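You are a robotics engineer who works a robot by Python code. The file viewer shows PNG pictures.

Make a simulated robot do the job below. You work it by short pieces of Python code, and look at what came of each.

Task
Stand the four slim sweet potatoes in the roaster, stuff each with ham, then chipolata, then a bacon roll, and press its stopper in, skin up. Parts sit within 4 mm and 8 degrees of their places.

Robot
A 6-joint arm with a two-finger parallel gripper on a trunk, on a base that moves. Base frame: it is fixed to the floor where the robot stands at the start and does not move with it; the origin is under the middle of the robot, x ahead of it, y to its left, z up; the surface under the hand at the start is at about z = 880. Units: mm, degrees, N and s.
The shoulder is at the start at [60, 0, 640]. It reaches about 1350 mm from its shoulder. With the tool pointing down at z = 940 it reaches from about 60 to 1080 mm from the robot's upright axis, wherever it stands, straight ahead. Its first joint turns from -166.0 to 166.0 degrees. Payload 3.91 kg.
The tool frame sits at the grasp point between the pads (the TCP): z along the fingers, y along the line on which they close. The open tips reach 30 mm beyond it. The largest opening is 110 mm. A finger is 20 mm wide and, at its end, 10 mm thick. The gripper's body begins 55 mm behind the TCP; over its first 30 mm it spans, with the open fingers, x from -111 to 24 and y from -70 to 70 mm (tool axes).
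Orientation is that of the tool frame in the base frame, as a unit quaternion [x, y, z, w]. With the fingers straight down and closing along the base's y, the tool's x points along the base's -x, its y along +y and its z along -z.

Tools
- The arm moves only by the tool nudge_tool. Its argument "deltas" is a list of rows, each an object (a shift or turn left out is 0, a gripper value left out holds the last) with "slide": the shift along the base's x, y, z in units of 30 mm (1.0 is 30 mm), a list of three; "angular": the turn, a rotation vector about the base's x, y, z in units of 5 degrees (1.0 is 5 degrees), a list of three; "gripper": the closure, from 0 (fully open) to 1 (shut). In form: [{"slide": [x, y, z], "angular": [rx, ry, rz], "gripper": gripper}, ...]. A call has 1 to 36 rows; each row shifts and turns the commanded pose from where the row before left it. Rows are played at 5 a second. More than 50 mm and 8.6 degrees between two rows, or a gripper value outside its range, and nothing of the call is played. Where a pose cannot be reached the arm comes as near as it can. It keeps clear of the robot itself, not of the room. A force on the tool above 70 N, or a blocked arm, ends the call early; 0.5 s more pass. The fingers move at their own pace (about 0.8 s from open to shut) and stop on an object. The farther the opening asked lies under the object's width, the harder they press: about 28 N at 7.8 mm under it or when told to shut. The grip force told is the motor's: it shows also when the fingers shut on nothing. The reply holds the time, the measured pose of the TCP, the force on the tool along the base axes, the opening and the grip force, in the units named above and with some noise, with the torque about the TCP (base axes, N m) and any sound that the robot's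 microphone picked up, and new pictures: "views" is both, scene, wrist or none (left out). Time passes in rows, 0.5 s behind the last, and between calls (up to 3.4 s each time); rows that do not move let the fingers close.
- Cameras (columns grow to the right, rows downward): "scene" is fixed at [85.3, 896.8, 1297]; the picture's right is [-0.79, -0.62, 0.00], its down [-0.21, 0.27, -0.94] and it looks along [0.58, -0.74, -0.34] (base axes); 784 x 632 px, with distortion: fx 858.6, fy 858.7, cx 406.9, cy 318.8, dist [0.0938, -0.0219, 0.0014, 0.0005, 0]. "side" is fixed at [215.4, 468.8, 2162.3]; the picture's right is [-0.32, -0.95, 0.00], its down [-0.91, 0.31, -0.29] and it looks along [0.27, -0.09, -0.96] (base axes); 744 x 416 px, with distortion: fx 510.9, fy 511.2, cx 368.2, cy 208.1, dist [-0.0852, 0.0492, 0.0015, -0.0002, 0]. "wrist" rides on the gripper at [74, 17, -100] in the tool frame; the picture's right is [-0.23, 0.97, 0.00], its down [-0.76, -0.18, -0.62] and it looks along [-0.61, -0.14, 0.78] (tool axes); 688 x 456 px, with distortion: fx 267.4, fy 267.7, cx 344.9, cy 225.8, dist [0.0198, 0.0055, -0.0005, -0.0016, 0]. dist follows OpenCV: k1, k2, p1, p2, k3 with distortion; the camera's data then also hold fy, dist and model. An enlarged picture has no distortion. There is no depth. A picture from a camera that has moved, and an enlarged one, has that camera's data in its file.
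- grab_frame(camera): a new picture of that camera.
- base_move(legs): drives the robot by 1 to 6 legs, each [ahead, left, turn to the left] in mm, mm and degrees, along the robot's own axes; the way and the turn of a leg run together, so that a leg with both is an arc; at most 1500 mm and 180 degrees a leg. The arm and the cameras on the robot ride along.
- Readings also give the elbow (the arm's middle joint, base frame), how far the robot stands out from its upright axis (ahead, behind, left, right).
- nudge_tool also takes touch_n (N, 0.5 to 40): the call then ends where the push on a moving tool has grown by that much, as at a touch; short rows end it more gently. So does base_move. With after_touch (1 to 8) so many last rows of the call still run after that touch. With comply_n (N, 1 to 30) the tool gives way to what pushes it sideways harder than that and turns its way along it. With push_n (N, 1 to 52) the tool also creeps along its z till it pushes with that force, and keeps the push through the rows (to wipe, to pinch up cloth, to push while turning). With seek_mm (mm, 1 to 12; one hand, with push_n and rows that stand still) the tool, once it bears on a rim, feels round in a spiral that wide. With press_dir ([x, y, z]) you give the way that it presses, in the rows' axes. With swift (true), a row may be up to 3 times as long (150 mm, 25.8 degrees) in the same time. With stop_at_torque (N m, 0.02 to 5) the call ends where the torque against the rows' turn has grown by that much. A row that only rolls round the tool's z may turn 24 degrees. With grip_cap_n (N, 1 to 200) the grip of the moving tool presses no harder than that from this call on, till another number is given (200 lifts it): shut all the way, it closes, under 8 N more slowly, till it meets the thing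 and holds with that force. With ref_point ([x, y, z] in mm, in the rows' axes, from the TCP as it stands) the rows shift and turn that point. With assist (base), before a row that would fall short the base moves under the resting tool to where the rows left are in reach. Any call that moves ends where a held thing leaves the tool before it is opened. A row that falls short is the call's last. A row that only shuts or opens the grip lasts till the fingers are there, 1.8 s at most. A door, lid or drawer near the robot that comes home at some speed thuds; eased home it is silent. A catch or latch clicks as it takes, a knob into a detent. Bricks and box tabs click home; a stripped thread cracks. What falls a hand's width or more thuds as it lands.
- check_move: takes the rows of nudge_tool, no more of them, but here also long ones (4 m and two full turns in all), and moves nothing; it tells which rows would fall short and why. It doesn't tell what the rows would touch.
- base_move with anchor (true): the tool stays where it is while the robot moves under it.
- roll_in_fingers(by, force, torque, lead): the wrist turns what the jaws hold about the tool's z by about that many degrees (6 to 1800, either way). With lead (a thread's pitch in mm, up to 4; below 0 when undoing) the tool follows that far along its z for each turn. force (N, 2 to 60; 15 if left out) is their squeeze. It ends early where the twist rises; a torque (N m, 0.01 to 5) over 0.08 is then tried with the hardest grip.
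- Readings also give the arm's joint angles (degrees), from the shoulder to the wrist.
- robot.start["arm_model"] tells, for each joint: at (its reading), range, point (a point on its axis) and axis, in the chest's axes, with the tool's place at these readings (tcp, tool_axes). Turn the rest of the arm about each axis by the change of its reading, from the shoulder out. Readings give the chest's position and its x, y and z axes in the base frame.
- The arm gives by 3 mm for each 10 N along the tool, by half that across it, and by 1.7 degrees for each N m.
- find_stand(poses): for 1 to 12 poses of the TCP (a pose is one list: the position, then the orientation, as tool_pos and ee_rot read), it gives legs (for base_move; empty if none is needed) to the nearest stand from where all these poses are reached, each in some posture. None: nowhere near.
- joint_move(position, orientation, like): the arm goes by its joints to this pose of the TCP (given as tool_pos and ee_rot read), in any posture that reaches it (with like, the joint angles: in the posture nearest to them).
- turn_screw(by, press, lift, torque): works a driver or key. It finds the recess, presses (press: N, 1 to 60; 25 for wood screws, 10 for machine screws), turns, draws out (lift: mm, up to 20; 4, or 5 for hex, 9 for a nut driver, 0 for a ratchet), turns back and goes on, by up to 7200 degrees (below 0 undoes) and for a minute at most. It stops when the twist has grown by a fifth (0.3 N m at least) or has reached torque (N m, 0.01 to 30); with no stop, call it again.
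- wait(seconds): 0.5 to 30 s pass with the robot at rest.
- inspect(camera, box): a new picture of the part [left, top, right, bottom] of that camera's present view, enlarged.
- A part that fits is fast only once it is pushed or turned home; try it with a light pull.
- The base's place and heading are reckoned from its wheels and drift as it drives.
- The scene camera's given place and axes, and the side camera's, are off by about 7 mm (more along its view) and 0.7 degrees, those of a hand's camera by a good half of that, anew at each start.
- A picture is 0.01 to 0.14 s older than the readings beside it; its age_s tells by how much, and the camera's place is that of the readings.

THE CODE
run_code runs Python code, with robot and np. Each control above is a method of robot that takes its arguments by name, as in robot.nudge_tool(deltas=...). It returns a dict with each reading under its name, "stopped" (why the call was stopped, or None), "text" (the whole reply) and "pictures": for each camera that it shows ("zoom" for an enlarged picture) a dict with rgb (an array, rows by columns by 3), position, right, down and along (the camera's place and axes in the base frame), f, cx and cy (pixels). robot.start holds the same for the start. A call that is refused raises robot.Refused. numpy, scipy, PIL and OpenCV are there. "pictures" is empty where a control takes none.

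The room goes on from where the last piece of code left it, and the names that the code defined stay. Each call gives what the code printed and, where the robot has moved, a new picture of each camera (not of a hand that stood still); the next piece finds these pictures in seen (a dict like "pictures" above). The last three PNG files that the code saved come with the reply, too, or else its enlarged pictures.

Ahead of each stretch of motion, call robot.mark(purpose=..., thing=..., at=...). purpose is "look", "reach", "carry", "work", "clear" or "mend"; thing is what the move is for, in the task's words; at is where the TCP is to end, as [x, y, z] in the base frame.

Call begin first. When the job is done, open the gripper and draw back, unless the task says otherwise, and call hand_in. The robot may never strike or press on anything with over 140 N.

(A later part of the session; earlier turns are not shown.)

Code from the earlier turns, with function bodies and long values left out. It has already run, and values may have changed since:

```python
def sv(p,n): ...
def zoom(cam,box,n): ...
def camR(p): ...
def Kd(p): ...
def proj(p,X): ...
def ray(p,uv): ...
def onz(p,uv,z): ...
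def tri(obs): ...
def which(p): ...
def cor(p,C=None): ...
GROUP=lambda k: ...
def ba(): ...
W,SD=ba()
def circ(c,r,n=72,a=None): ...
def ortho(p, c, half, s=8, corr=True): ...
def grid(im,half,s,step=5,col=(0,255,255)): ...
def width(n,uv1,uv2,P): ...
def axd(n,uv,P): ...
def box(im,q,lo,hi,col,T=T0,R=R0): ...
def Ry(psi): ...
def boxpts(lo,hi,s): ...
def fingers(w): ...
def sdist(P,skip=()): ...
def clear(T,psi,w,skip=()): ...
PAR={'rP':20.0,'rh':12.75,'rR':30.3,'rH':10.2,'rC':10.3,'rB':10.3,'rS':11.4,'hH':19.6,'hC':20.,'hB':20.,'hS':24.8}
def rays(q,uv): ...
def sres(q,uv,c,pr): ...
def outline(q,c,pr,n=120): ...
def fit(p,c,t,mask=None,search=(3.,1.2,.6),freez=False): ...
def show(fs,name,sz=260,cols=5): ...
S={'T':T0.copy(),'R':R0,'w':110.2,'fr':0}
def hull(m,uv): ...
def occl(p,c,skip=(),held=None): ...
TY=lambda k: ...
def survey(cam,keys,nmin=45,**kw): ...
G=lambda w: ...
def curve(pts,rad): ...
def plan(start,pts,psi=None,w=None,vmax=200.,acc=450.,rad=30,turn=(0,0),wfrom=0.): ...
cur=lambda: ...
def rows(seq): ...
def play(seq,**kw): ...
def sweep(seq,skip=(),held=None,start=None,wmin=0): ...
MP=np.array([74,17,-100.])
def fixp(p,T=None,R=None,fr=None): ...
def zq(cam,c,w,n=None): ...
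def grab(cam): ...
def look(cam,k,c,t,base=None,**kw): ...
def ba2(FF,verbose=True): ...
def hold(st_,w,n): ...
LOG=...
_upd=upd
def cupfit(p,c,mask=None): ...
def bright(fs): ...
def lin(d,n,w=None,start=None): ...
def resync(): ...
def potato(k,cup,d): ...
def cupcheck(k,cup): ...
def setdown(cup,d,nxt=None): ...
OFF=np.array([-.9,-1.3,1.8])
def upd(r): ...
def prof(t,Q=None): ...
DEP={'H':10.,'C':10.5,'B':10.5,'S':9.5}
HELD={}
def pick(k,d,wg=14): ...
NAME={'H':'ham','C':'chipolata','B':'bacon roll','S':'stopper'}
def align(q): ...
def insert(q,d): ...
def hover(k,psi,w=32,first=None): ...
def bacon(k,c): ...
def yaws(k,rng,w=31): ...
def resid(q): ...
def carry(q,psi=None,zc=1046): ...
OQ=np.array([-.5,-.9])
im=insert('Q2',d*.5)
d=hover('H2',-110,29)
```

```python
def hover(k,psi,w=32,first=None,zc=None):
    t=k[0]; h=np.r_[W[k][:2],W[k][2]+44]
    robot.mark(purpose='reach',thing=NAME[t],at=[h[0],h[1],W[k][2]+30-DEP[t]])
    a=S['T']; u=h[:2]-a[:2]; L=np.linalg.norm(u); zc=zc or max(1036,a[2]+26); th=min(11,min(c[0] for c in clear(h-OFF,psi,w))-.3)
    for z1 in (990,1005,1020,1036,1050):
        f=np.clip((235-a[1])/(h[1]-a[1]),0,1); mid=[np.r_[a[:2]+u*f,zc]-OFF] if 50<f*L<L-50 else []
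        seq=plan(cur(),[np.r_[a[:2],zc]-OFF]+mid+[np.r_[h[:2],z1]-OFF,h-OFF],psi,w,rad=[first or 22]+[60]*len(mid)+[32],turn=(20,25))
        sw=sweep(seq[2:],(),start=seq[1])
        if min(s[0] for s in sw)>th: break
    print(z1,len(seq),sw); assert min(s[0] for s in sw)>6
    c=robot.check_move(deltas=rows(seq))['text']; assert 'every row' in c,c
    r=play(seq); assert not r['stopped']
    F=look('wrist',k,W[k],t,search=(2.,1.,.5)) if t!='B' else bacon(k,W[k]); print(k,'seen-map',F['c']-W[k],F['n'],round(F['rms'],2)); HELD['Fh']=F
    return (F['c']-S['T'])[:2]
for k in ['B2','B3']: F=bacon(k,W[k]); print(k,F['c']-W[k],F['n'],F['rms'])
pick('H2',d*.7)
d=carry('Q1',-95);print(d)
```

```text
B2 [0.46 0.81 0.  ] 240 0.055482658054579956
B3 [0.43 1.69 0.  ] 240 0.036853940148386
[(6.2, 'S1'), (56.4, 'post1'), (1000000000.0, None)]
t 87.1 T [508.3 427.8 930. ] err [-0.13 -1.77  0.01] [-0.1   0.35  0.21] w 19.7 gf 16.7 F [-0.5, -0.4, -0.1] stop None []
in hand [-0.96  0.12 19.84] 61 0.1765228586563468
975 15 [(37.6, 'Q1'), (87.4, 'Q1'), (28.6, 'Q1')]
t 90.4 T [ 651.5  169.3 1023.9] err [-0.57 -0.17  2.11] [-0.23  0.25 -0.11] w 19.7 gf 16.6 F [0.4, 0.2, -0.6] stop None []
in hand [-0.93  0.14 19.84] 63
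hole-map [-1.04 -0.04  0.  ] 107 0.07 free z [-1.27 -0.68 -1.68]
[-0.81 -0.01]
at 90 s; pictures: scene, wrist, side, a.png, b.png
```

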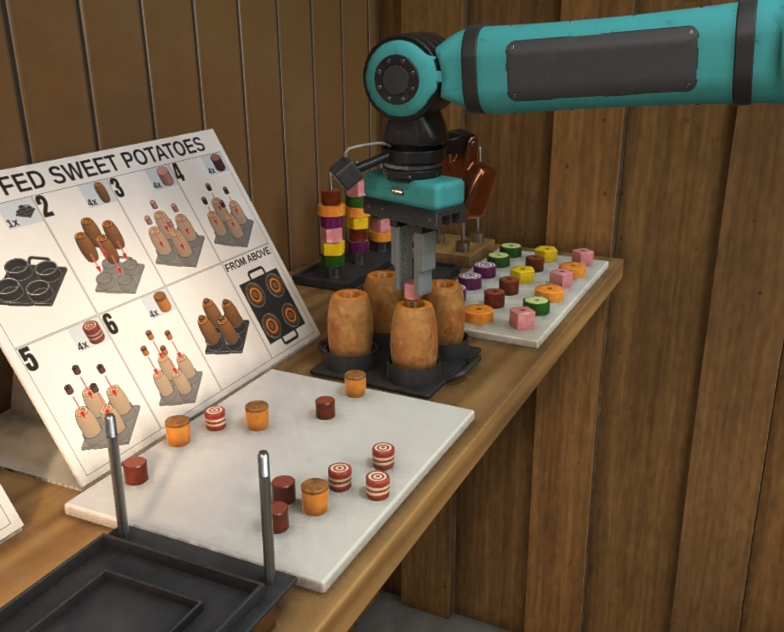

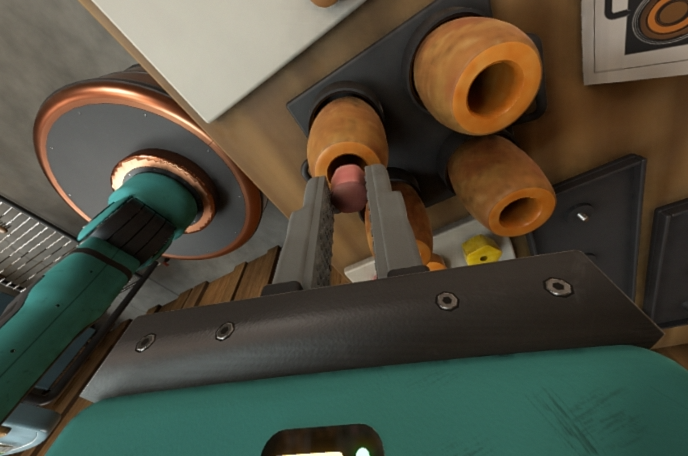

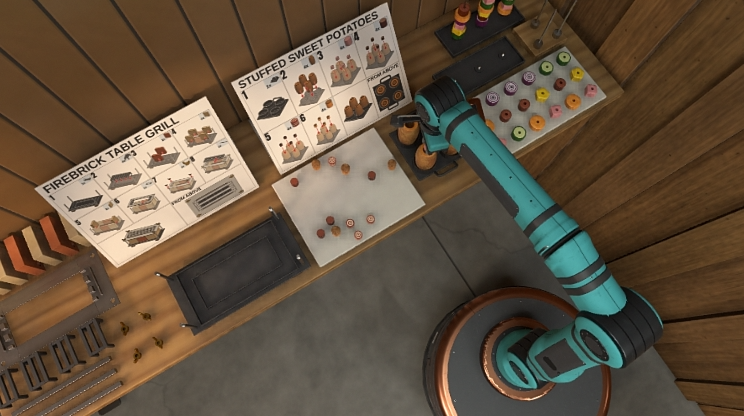

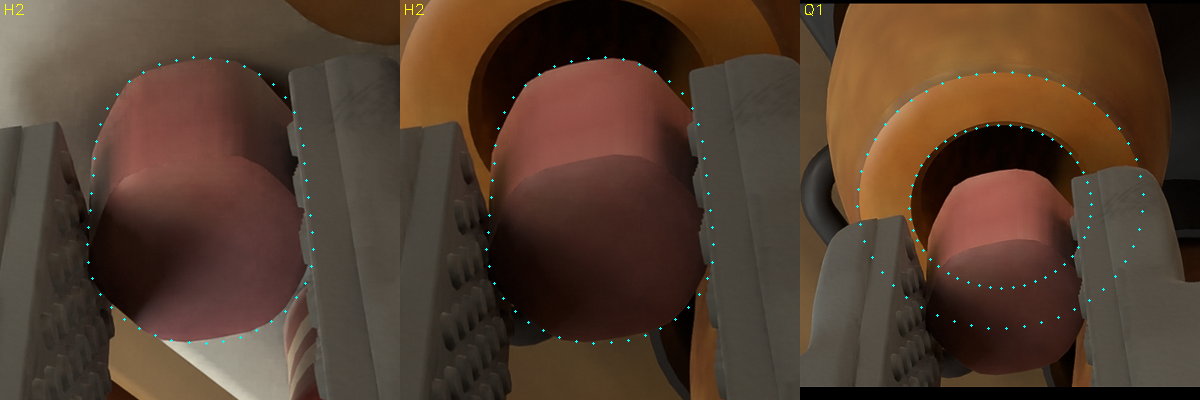

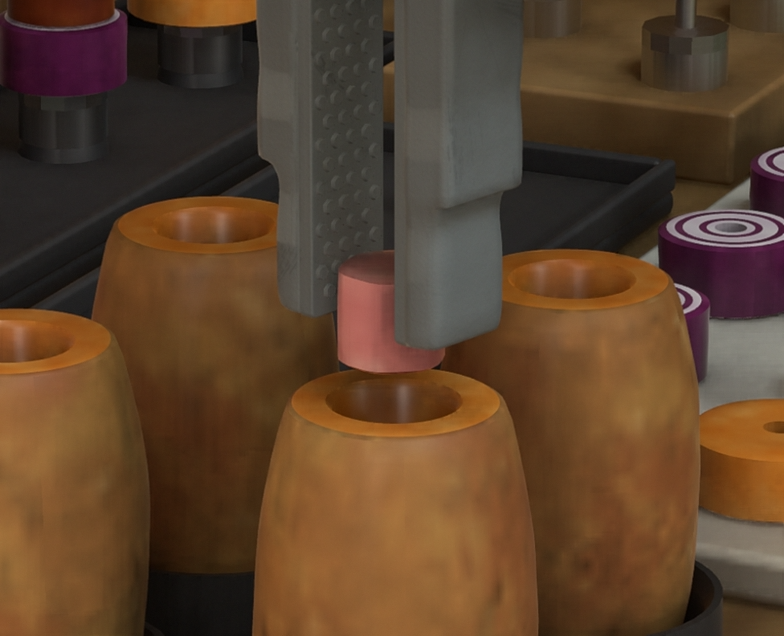

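```python
im=insert('Q1',d*.7); sv(im,'c.png'); resid('Q1')
OQ=np.array([-.2,-.9])
yaws('C4',range(-100,-50,5));yaws('C1',range(-100,-50,5))
d=hover('C4',-82,31);print(d); assert np.linalg.norm(d)<2.5
pick('C4',d*.7)
d=carry('Q4');print(d)
```

```text
t 91.7 T [ 651.   169.6 1008.2] err [-0.5   0.14  0.51] [-0.23  0.25 -0.11] w 19.7 gf 17.0 F [-0.1, 0.1, -0.6] stop None []
t 92.3 T [ 651.1  169.2 1007.7] err [-0.4  -0.26  0.01] [ 0.07 -0.25 -0.11] w 31.8 gf 0.0 F [0.5, 0.5, -0.1] stop None []
after: hole-part [ 0.89 -0.17] hole-map [0.36 0.07 0.5 ]
C4 -100:16/19 -95:16/19 -90:16/19 -85:17/20 -80:17/21 -75:17/22 -70:17/20 -65:16/16 -60:16/8 -55:16/2
C1 -100:8/14 -95:10/20 -90:12/28 -85:15/36 -80:16/42 -75:14/36 -70:13/29 -65:11/22 -60:9/16 -55:7/11
990 14 [(13.8, 'C4'), (32.0, 'card'), (1000000000.0, None)]
t 95.6 T [699.4 512.7 955.3] err [-1.17 -0.65  0.96] [-0.09  0.08 -0.3 ] w 31.8 gf 0.1 F [0.1, -0.2, 0.1] stop None []
C4 seen-map [0.84 0.57 0.  ] 120 0.09
[0.96 0.65]
[(15.0, 'card'), (18.7, 'card'), (1000000000.0, None)]
t 97.7 T [699.8 511.7 931.3] err [-1.45 -2.1   1.97] [-0.17  0.15 -0.3 ] w 19.7 gf 16.9 F [-0.1, -0.7, 1.9] stop None []
in hand [ 0.62 -0.09 19.62] 62 0.09897651960860257
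975 18 [(34.6, 'Q3'), (46.8, 'card'), (24.9, 'Q3')]
t 101.7 T [ 751.5  100.5 1023.7] err [-0.07 -2.9   2.38] [-0.01  0.16 -0.3 ] w 19.7 gf 16.7 F [1.1, -0.5, 0.2] stop None []
in hand [ 0.68 -0.1  19.62] 60
hole-map [0.17 0.4  0.  ] 122 0.23 free z [0.45 1.24 2.23]
[0.68 1.19]
at 102 s; pictures: scene, wrist, side, c.png, a.png, b.png
```

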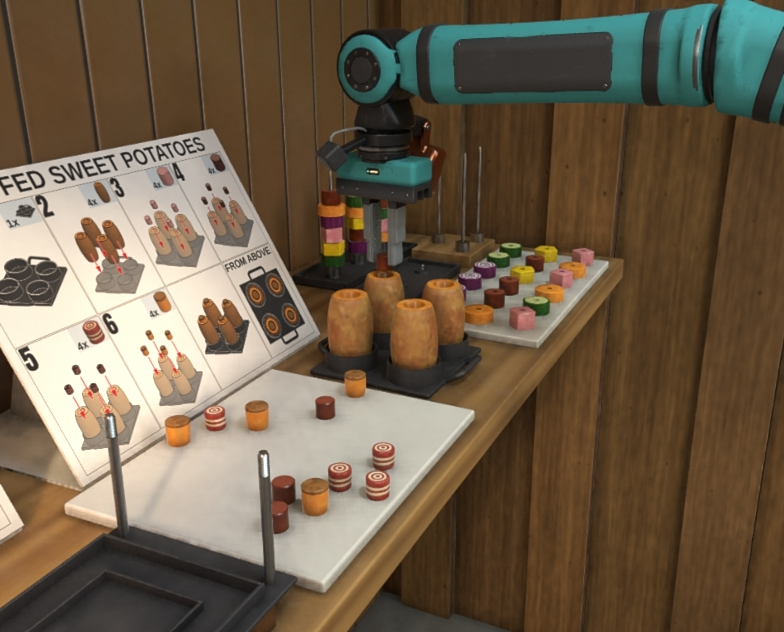

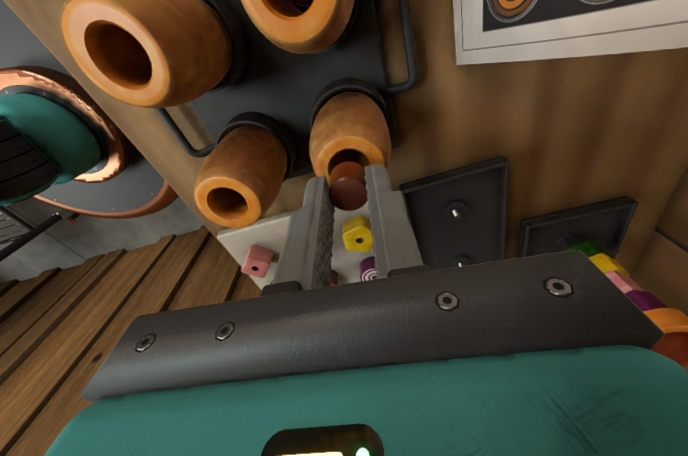

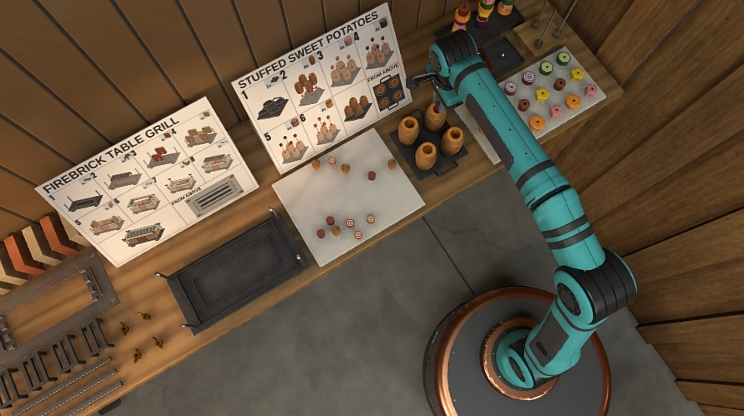

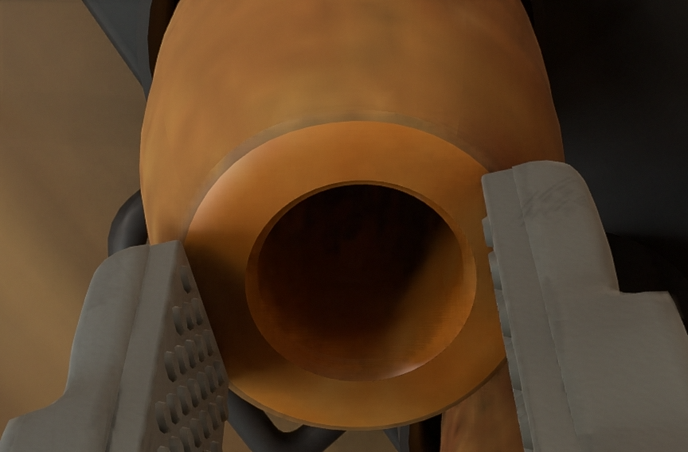

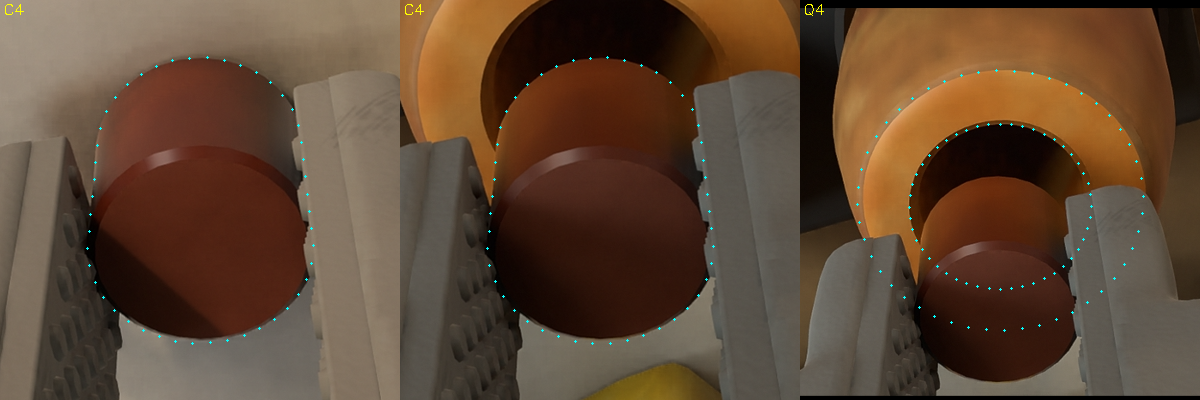

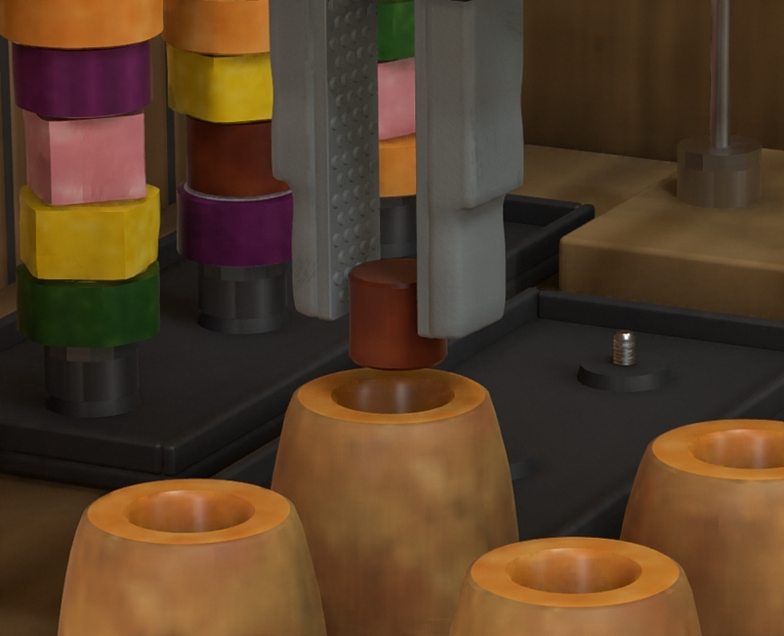

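```python
gam=lambda im:(255*(im/255.)**.5).astype(np.uint8)
i0=gam(zq('wrist',(295,20),130)['rgb'])
im=insert('Q4',d*.6); sv(np.hstack([i0,gam(im)]),'c.png'); resid('Q4')
d=hover('C1',-80,31);print(d); assert np.linalg.norm(d)<2.5
pick('C1',d*.7)
d=carry('Q2',-50);print(d)
```

```text
t 103.1 T [ 752.1  103.2 1008.7] err [ 0.12 -0.92  1.58] [-0.01  0.16 -0.3 ] w 19.7 gf 17.3 F [0.1, 0.1, -0.6] stop None []
t 103.8 T [ 752.4  102.9 1008.4] err [ 0.42 -1.22  1.28] [-0.26  0.23 -0.13] w 31.9 gf 0.0 F [-0.2, -0.5, 0.2] stop None []
after: hole-part [-0.14 -0.09] hole-map [-0.03 -0.04  0.84]
990 16 [(13.0, 'C1'), (43.0, 'post1'), (1000000000.0, None)]
t 107.5 T [544.5 487.2 954.7] err [-1.57 -1.13  1.2 ] [-0.09  0.07 -0.34] w 31.9 gf 0.1 F [0.2, -0.7, -0.2] stop None []
C1 seen-map [ 0.68 -0.07  0.  ] 120 0.1
[ 1.07 -0.09]
[(16.9, 'S1'), (41.0, 'post2'), (1000000000.0, None)]
t 109.4 T [545.7 488.1 930.4] err [-1.12 -0.17  1.55] [-0.19  0.31 -0.34] w 19.6 gf 17.2 F [-1.4, 0.6, -0.2] stop None []
in hand [-0.35 -0.19 19.44] 61 0.09244542362792443
975 18 [(33.6, 'S1'), (72.4, 'post2'), (24.1, 'S1')]
t 113.2 T [ 669.4   84.7 1024. ] err [-0.82 -1.99  3.15] [ 0.1   0.21 -0.05] w 19.6 gf 16.2 F [0.2, -0.4, 0.6] stop None []
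in hand [-0.27 -0.13 19.44] 61
hole-map [ 0.15 -0.09  0.  ] 114 0.09 free z [ 0.35 -0.52 -1.4 ]
[0.83 0.63]
at 113 s; pictures: scene, wrist, side, c.png, a.png, b.png
```

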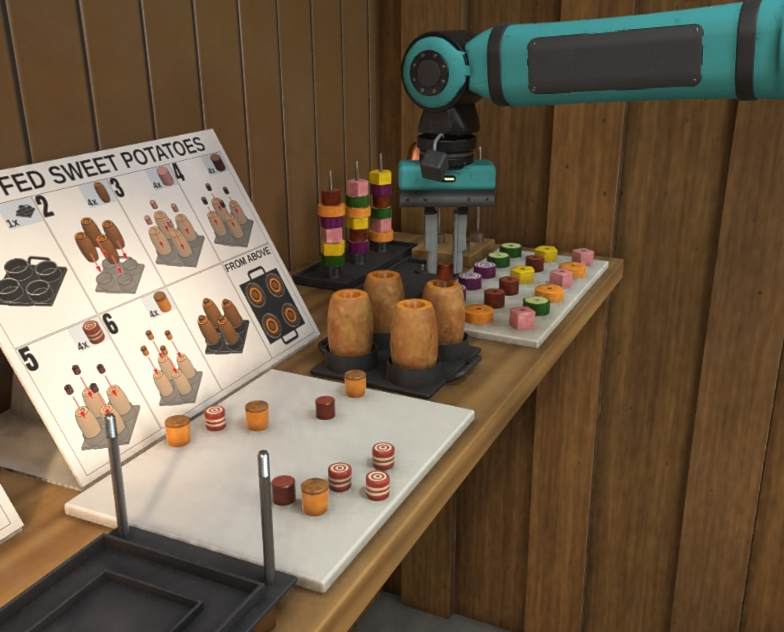

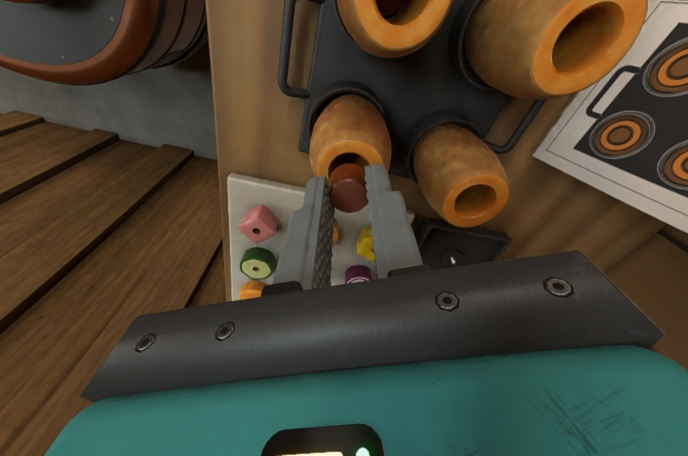

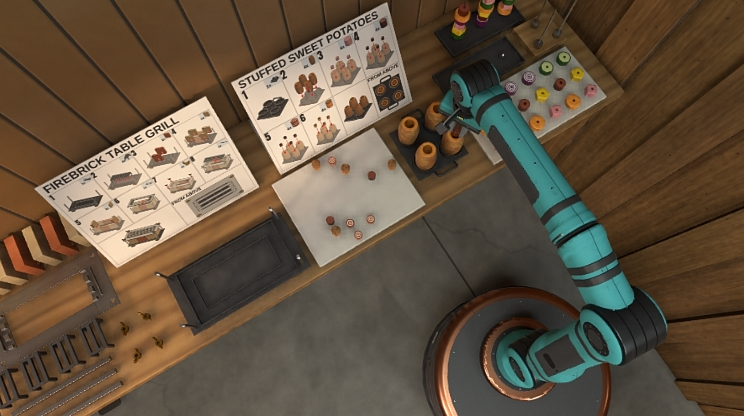

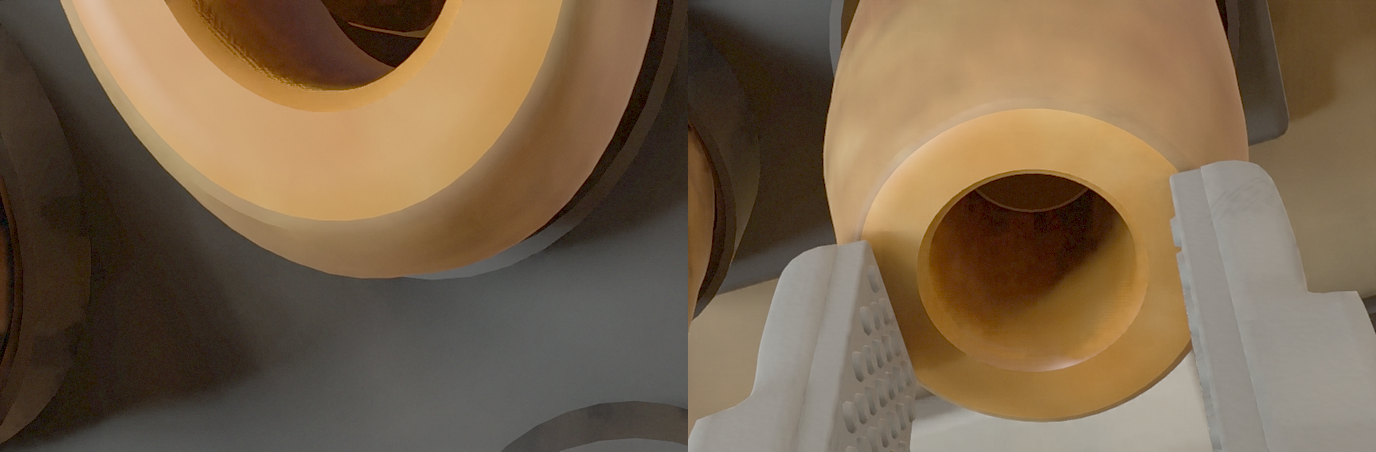

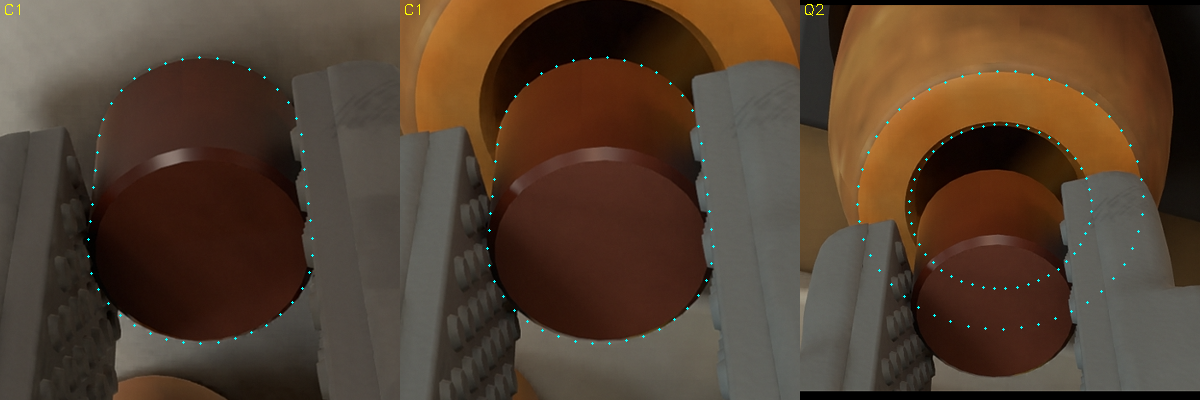

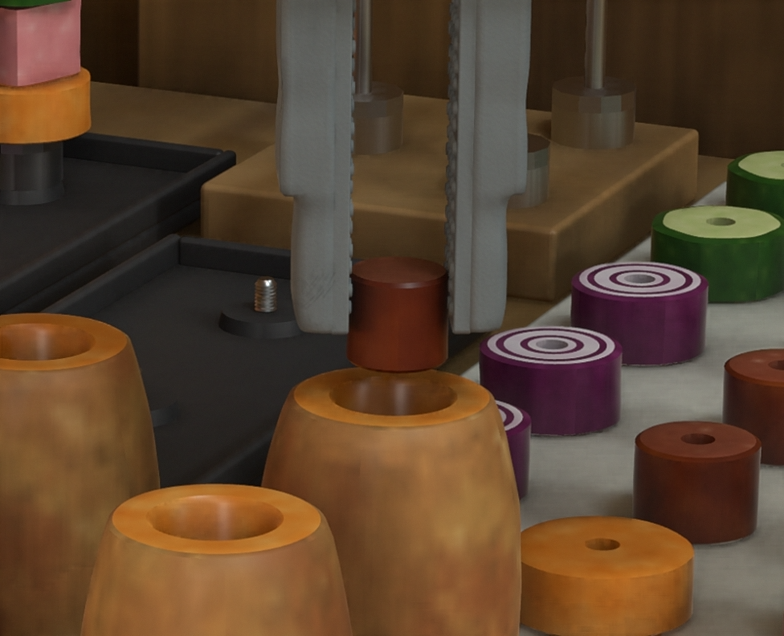

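```python
IN={}
def inside(q):
    p=zq('wrist',(348,175),115); IN[(HELD['k'][0],q)]=(p,resid(q)['c']); return gam(p['rgb'])
yaws('C2',range(-50,20,5))
insert('Q2',d*.6); sv(inside('Q2'),'c.png')
d=hover('C2',-10,31);print(d); assert np.linalg.norm(d)<2.5
pick('C2',d*.7)
d=carry('Q1');print(d)
yaws('C3',range(-40,20,5))
```

```text
C2 -50:-5/29 -45:-3/29 -40:-1/28 -35:2/27 -30:4/24 -25:5/23 -20:7/26 -15:8/31 -10:10/38 -5:11/46 0:13/54 5:14/56 10:16/56 15:15/54
t 114.4 T [ 666.8   85.1 1008.6] err [-3.91 -1.97  1.77] [ 0.2   0.16 -0.05] w 19.6 gf 17.0 F [-0.1, 0.4, -0.2] stop None []
t 115.0 T [ 666.9   85.  1008.5] err [-3.81 -2.07  1.67] [-0.26 -0.01 -0.05] w 31.7 gf 0.0 F [0.7, 0.2, 0.5] stop None []
after: hole-part [0.61 0.95] hole-map [-0.5   0.14  0.86]
990 15 [(12.2, 'C2'), (47.6, 'post1'), (1000000000.0, None)]
t 118.5 T [572.8 456.6 954.2] err [-0.38  0.6   1.1 ] [ 0.1  -0.12 -0.33] w 31.7 gf 0.1 F [1.0, -0.4, 0.2] stop None []
C2 seen-map [-1.12 -0.85  0.  ] 120 0.12
[-1.84 -1.97]
Traceback (most recent call last):
  File "code39", line 7, in <module>
    d=hover('C2',-10,31);print(d); assert np.linalg.norm(d)<2.5
                                          ^^^^^^^^^^^^^^^^^^^^^
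AssertionError
at 118 s; pictures: scene, wrist, side, c.png
```

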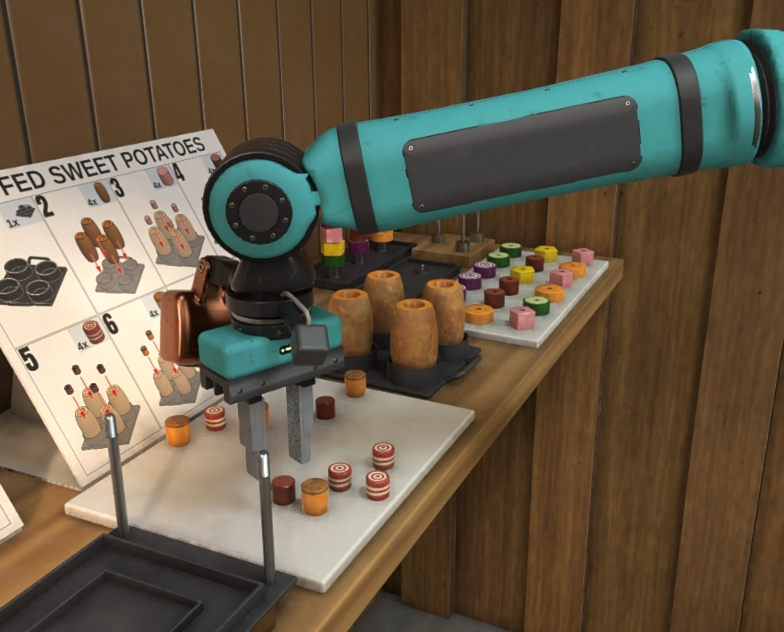

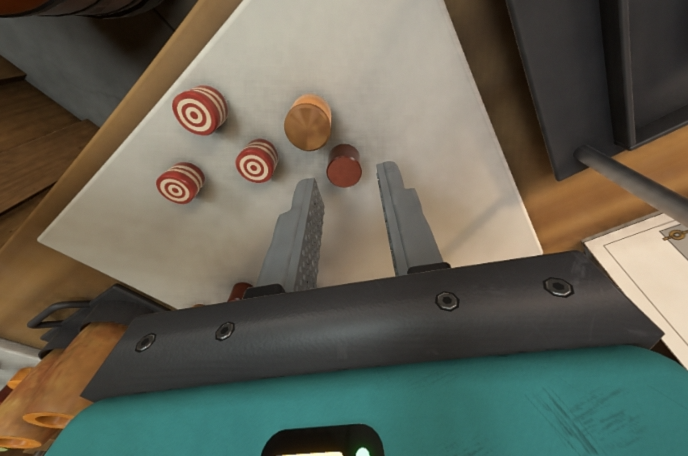

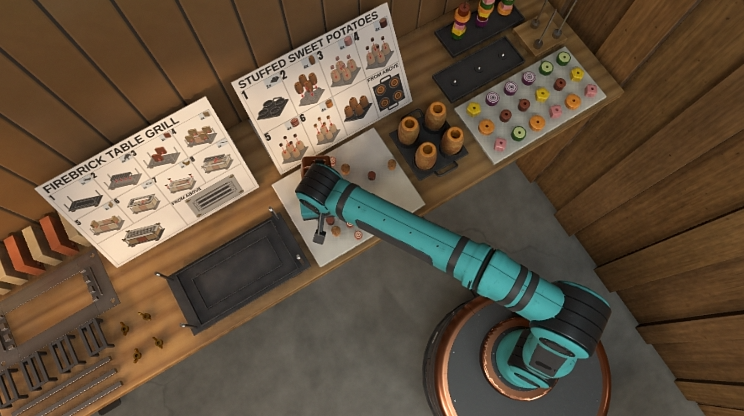

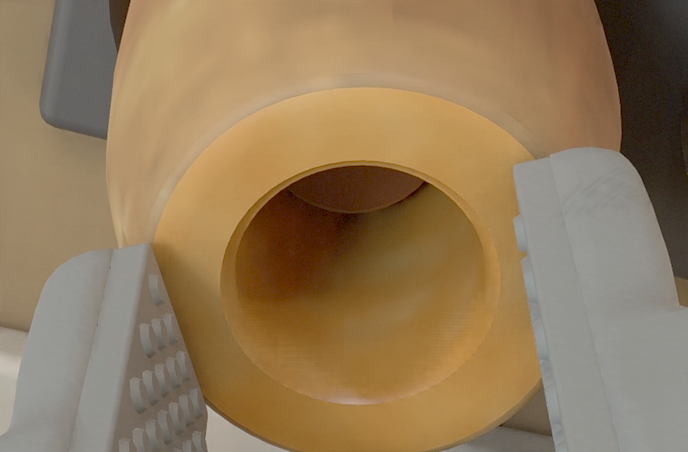

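```python
def upd(r):
    _upd(r); S['Tm']=S['T'].copy(); S['Rm']=S['R']
    p=robot.grab_frame(camera='wrist')['pictures']['wrist']; Tr=np.array(p['position'])-S['R'].apply(MP+[0,0,-1.])
    m=.6*S['Tm']+.4*Tr
    if r['stopped']: S['cT'][2]=m[2]-OFF[2]
    far=np.linalg.norm(S['cT']-LOG[-1][1])>60
    assert np.linalg.norm(S['cT']+OFF-m)<7,'pose off'
    OFF[:]+=np.array([.12,.12,.5] if far else [.06,.06,.25])*(m-S['cT']-OFF)
    S['T']=S['cT']+OFF
    grab('wrist'); LOG.append((S['fr'],S['cT'].copy(),S['Tm'].copy(),Tr))
    return r
OFF[:2]=[-.6,-.8]
pick('C2',d*.8)
d=carry('Q1');print(d)
yaws('C3',range(-40,20,5))
```

```text
[(9.9, 'S1'), (37.4, 'post1'), (1000000000.0, None)]
t 120.4 T [571.6 454.8 931.8] err [-0.11  0.38  2.61] [-0.11  0.01  0.13] w 19.6 gf 16.7 F [-0.4, -0.6, 0.0] stop None []
in hand [ 0.16 -0.18 19.65] 60 0.11833783763779537
975 15 [(36.1, 'Q1'), (86.9, 'post2'), (26.9, 'Q1')]
t 123.7 T [ 651.9  167.7 1022.9] err [-0.08 -0.95  1.71] [-0.11  0.01  0.13] w 19.6 gf 17.2 F [0.5, -0.2, 0.3] stop None []
in hand [ 0.15 -0.13 19.65] 61
hole-map [-0.17  0.19  0.  ] 110 0.04 free z [ 0.21 -0.   -1.1 ]
[0.1  0.06]
C3 -40:28/2 -35:26/-0 -30:24/1 -25:23/7 -20:21/16 -15:20/25 -10:20/34 -5:20/43 0:20/49 5:21/49 10:21/48 15:21/46
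at 124 s; pictures: scene, wrist, side, a.png, b.png
```

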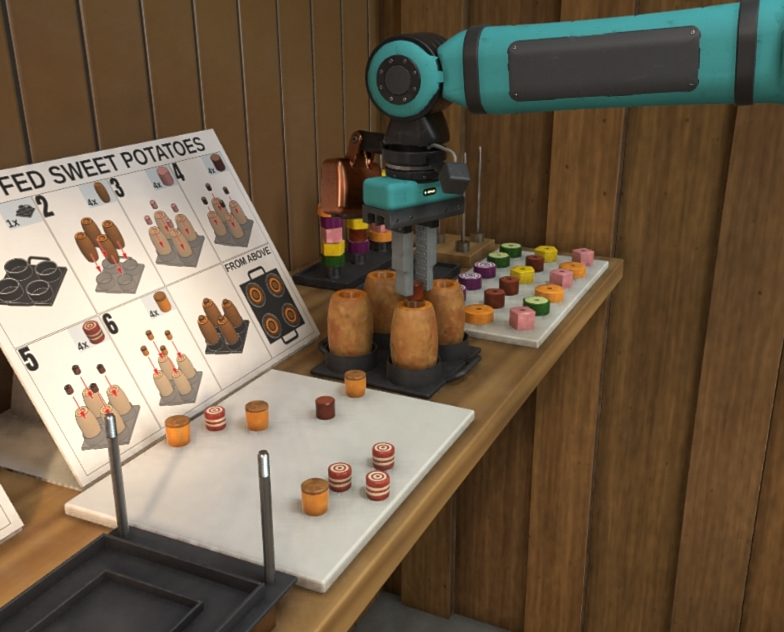

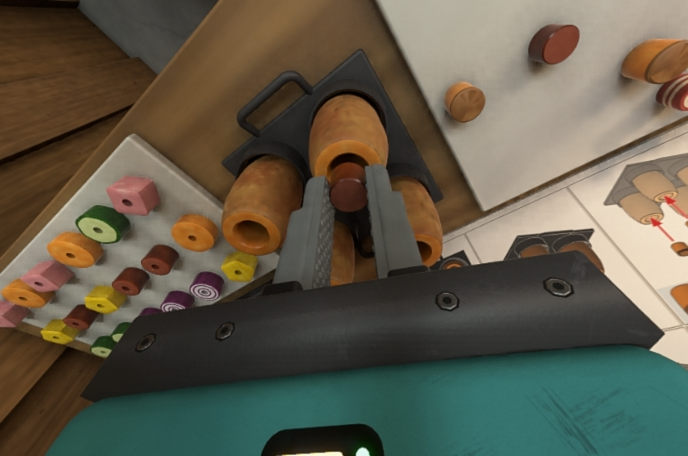

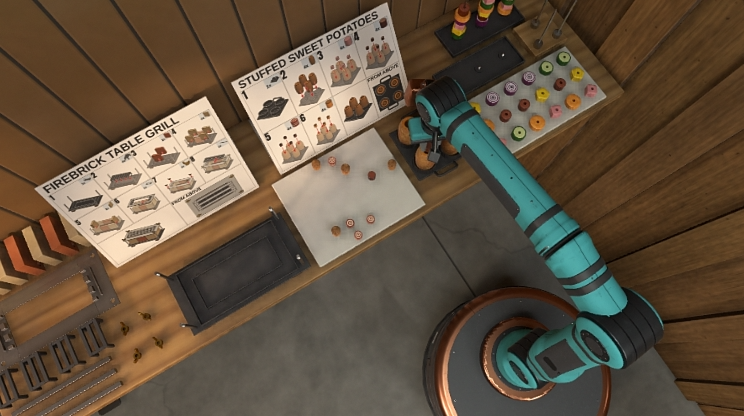

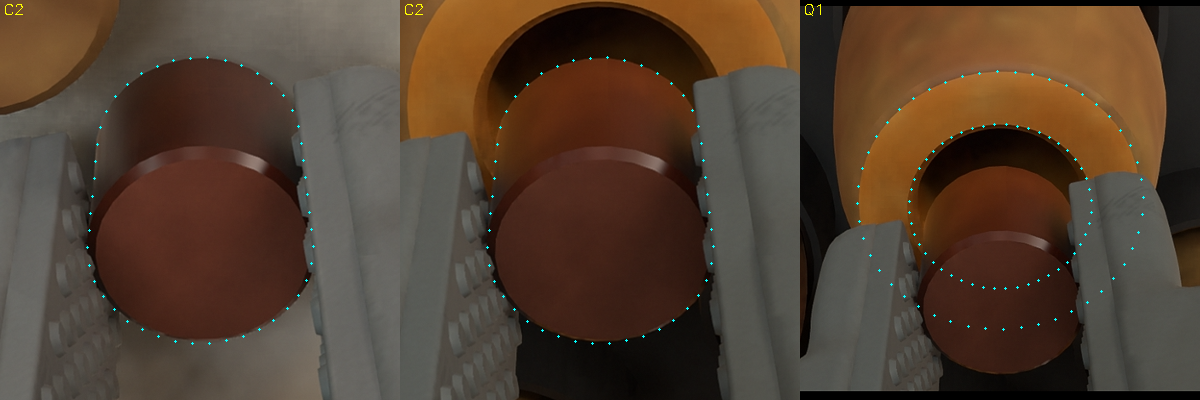

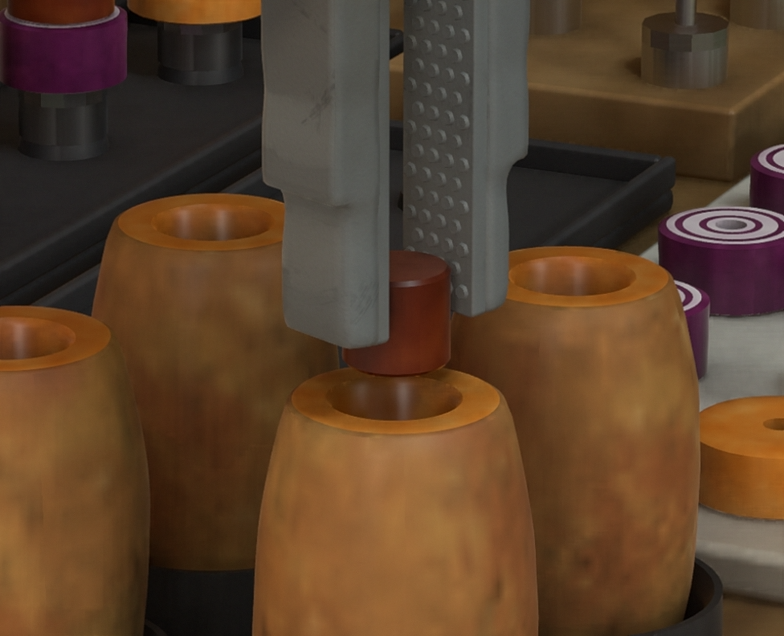

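```python
insert('Q1',d*.7); sv(inside('Q1'),'c.png')
d=hover('C3',-10,31);print(d); assert np.linalg.norm(d)<3.2
pick('C3',d*.7)
d=carry('Q3');print(d)
yaws('B1',range(-40,30,5))
```

```text
t 125.0 T [ 651.7  167.3 1008.2] err [-0.36 -1.39  0.68] [0.01 0.11 0.13] w 19.6 gf 17.0 F [-0.5, 0.3, -0.1] stop None []
t 125.5 T [ 652.5  167.2 1008.1] err [ 0.44 -1.49  0.58] [-0.1   0.12  0.13] w 31.4 gf 0.0 F [-0.5, 0.9, 0.3] stop None []
after: hole-part [-1.23 -0.38] hole-map [-1.41 -0.27  2.09]
990 9 [(13.3, 'C3'), (41.8, 'Q3'), (1000000000.0, None)]
t 127.8 T [653.  314.2 955.4] err [-2.05 -1.18  1.52] [-0.1   0.12  0.13] w 31.4 gf 0.2 F [-0.2, 0.1, 0.1] stop None []
C3 seen-map [0.1  0.35 0.  ] 120 0.11
[0.27 0.35]
[(20.0, 'S2'), (35.4, 'Q3'), (1000000000.0, None)]
t 130.5 T [651.7 314.7 930. ] err [-3.54 -0.92  0.91] [-0.01 -0.11  0.13] w 19.9 gf 17.0 F [0.2, -0.9, 0.7] stop None []
in hand [-1.03 -0.08 19.24] 63 0.10705740322610137
975 12 [(30.4, 'Q3'), (61.3, 'Q3'), (25.7, 'Q3')]
t 133.3 T [ 731.9  186.8 1023. ] err [-0.5  -1.45  1.92] [-0.01 -0.11  0.13] w 19.9 gf 16.8 F [-0.2, -0.2, -0.4] stop None []
in hand [-1.04 -0.05 19.24] 63
hole-map [-0.46 -0.1   0.  ] 104 0.08 free z [-0.19 -0.23 -0.82]
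[-0.02 -0.18]
B1 -40:2/58 -35:3/59 -30:5/59 -25:8/60 -20:10/61 -15:11/63 -10:13/65 -5:14/64 0:16/63 5:15/61 10:14/58 15:14/57 20:14/55 25:15/54
at 133 s; pictures: scene, wrist, side, c.png, a.png, b.png
```

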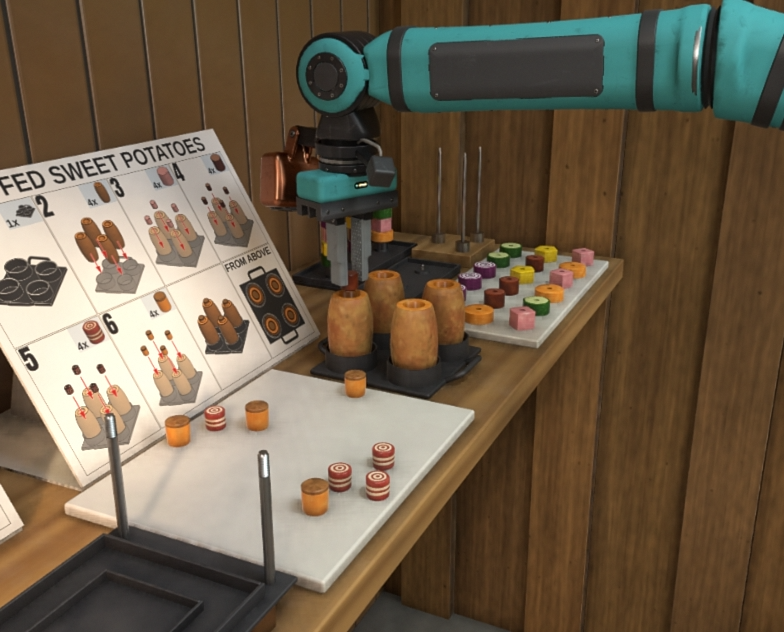

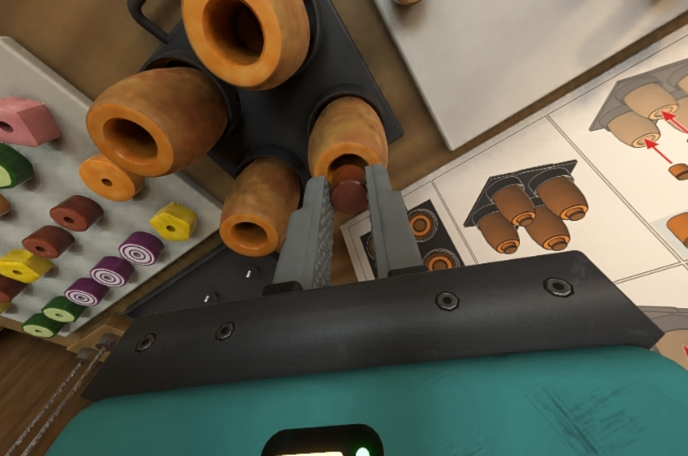

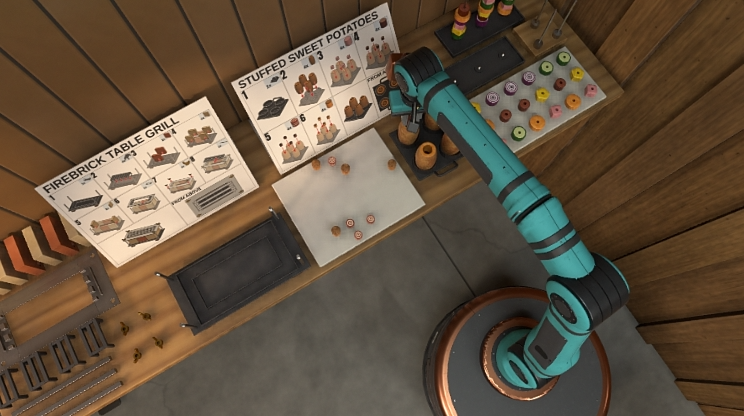

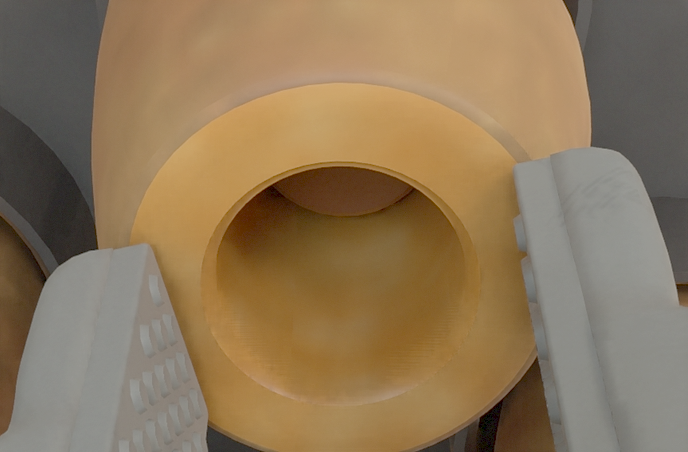

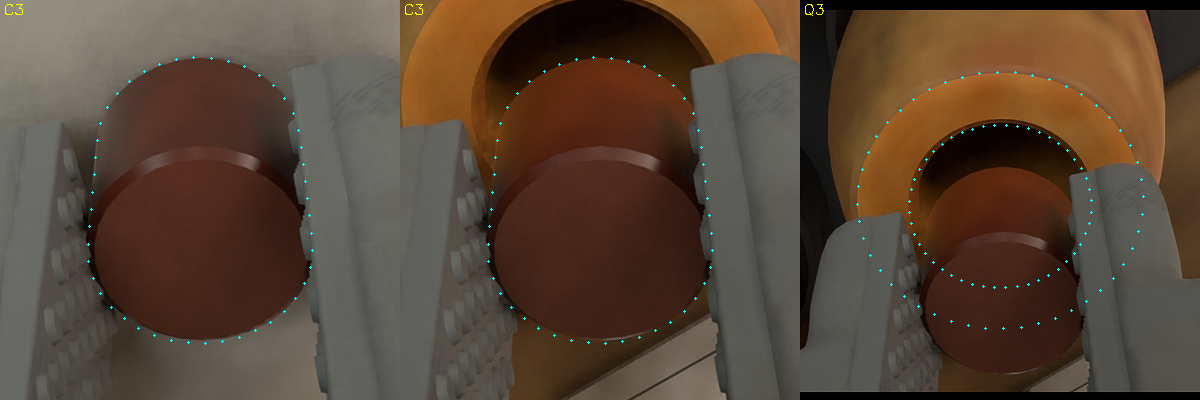

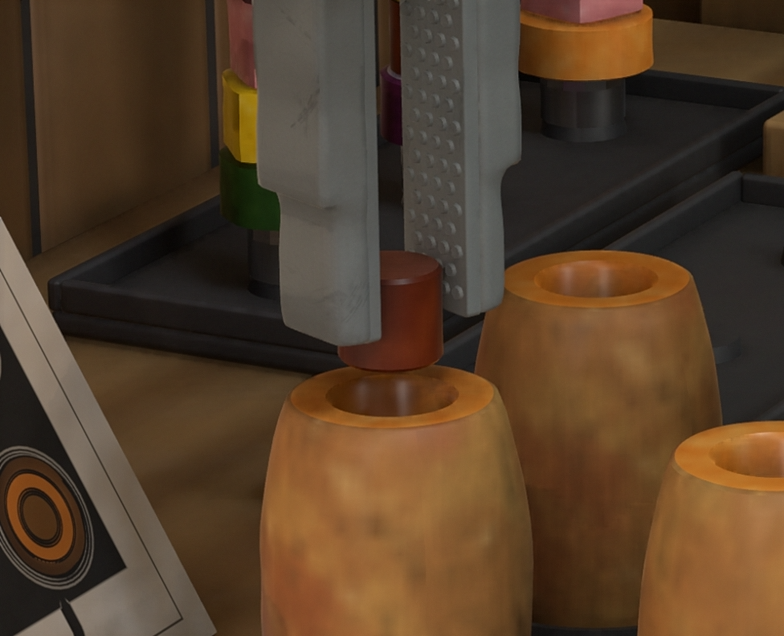

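```python
_look2=look
def look(cam,k,c,t,base=None,**kw):
    return bacon(k,np.array(c,float)) if (t=='B' and cam=='wrist') else _look2(cam,k,c,t,base,**kw)
OFF[2]-=.4;S['T']=S['cT']+OFF
insert('Q3',d*.7); sv(inside('Q3'),'c.png')
d=hover('B1',-15,31);print(d); assert np.linalg.norm(d)<3.2
pick('B1',d*.7)
d=carry('Q2');print(d)
yaws('B2',range(-60,30,5));yaws('B3',range(-90,30,10))
```

```text
t 134.7 T [ 731.9  187.2 1009.4] err [-0.49 -0.93  1.27] [-0.01 -0.11  0.13] w 19.9 gf 17.1 F [-0.6, -0.5, -0.5] stop None []
t 135.2 T [ 732.2  187.3 1009. ] err [-0.19 -0.83  0.87] [-0.01 -0.11  0.13] w 31.8 gf 0.0 F [-0.6, -0.3, -0.4] stop None []
after: hole-part [0.56 0.03] hole-map [ 0.13 -0.07 -1.19]
990 13 [(13.2, 'B1'), (67.4, 'card'), (1000000000.0, None)]
t 138.4 T [511.9 398.  956.3] err [-0.56 -0.56  2.07] [0.   0.   0.05] w 31.8 gf 0.0 F [-0.2, 0.5, 0.2] stop None []
B1 seen-map [-0.58  1.29  0.  ] 240 0.04
[-0.54  1.27]
[(11.3, 'B2'), (61.6, 'B3'), (1000000000.0, None)]
t 140.4 T [512.  399.1 932.4] err [-0.08 -0.35  2.98] [-0.08  0.24  0.07] w 19.6 gf 16.8 F [0.6, 0.0, 0.7] stop None []
in hand [ 1.18  0.34 19.75] 240 0.026743238673004117
975 17 [(36.5, 'Q1'), (88.9, 'Q1'), (26.9, 'Q1')]
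t 144.3 T [ 669.9   83.7 1023.4] err [-1.46 -1.96  2.57] [0.01 0.11 0.07] w 19.6 gf 16.7 F [-0.3, -0.4, -0.3] stop None []
in hand [ 1.15  0.34 19.75] 240
hole-map [-0.06  0.52  0.  ] 117 0.1 free z [ 0.59  0.1  -1.95]
[0.5  0.55]
B2 -60:18/54 -55:16/52 -50:15/49 -45:13/47 -40:11/48 -35:8/51 -30:6/55 -25:5/56 -20:3/57 -15:2/57 -10:2/57 -5:2/57 0:3/57 5:4/58 10:4/62 15:4/62 20:4/64 25:3/67
B3 -90:34/68 -80:31/67 -70:27/64 -60:23/60 -50:19/62 -40:17/64 -30:16/63 -20:16/58 -10:17/56 0:17/59 10:16/59 20:16/59
at 144 s; pictures: scene, wrist, side, c.png, a.png, b.png
```

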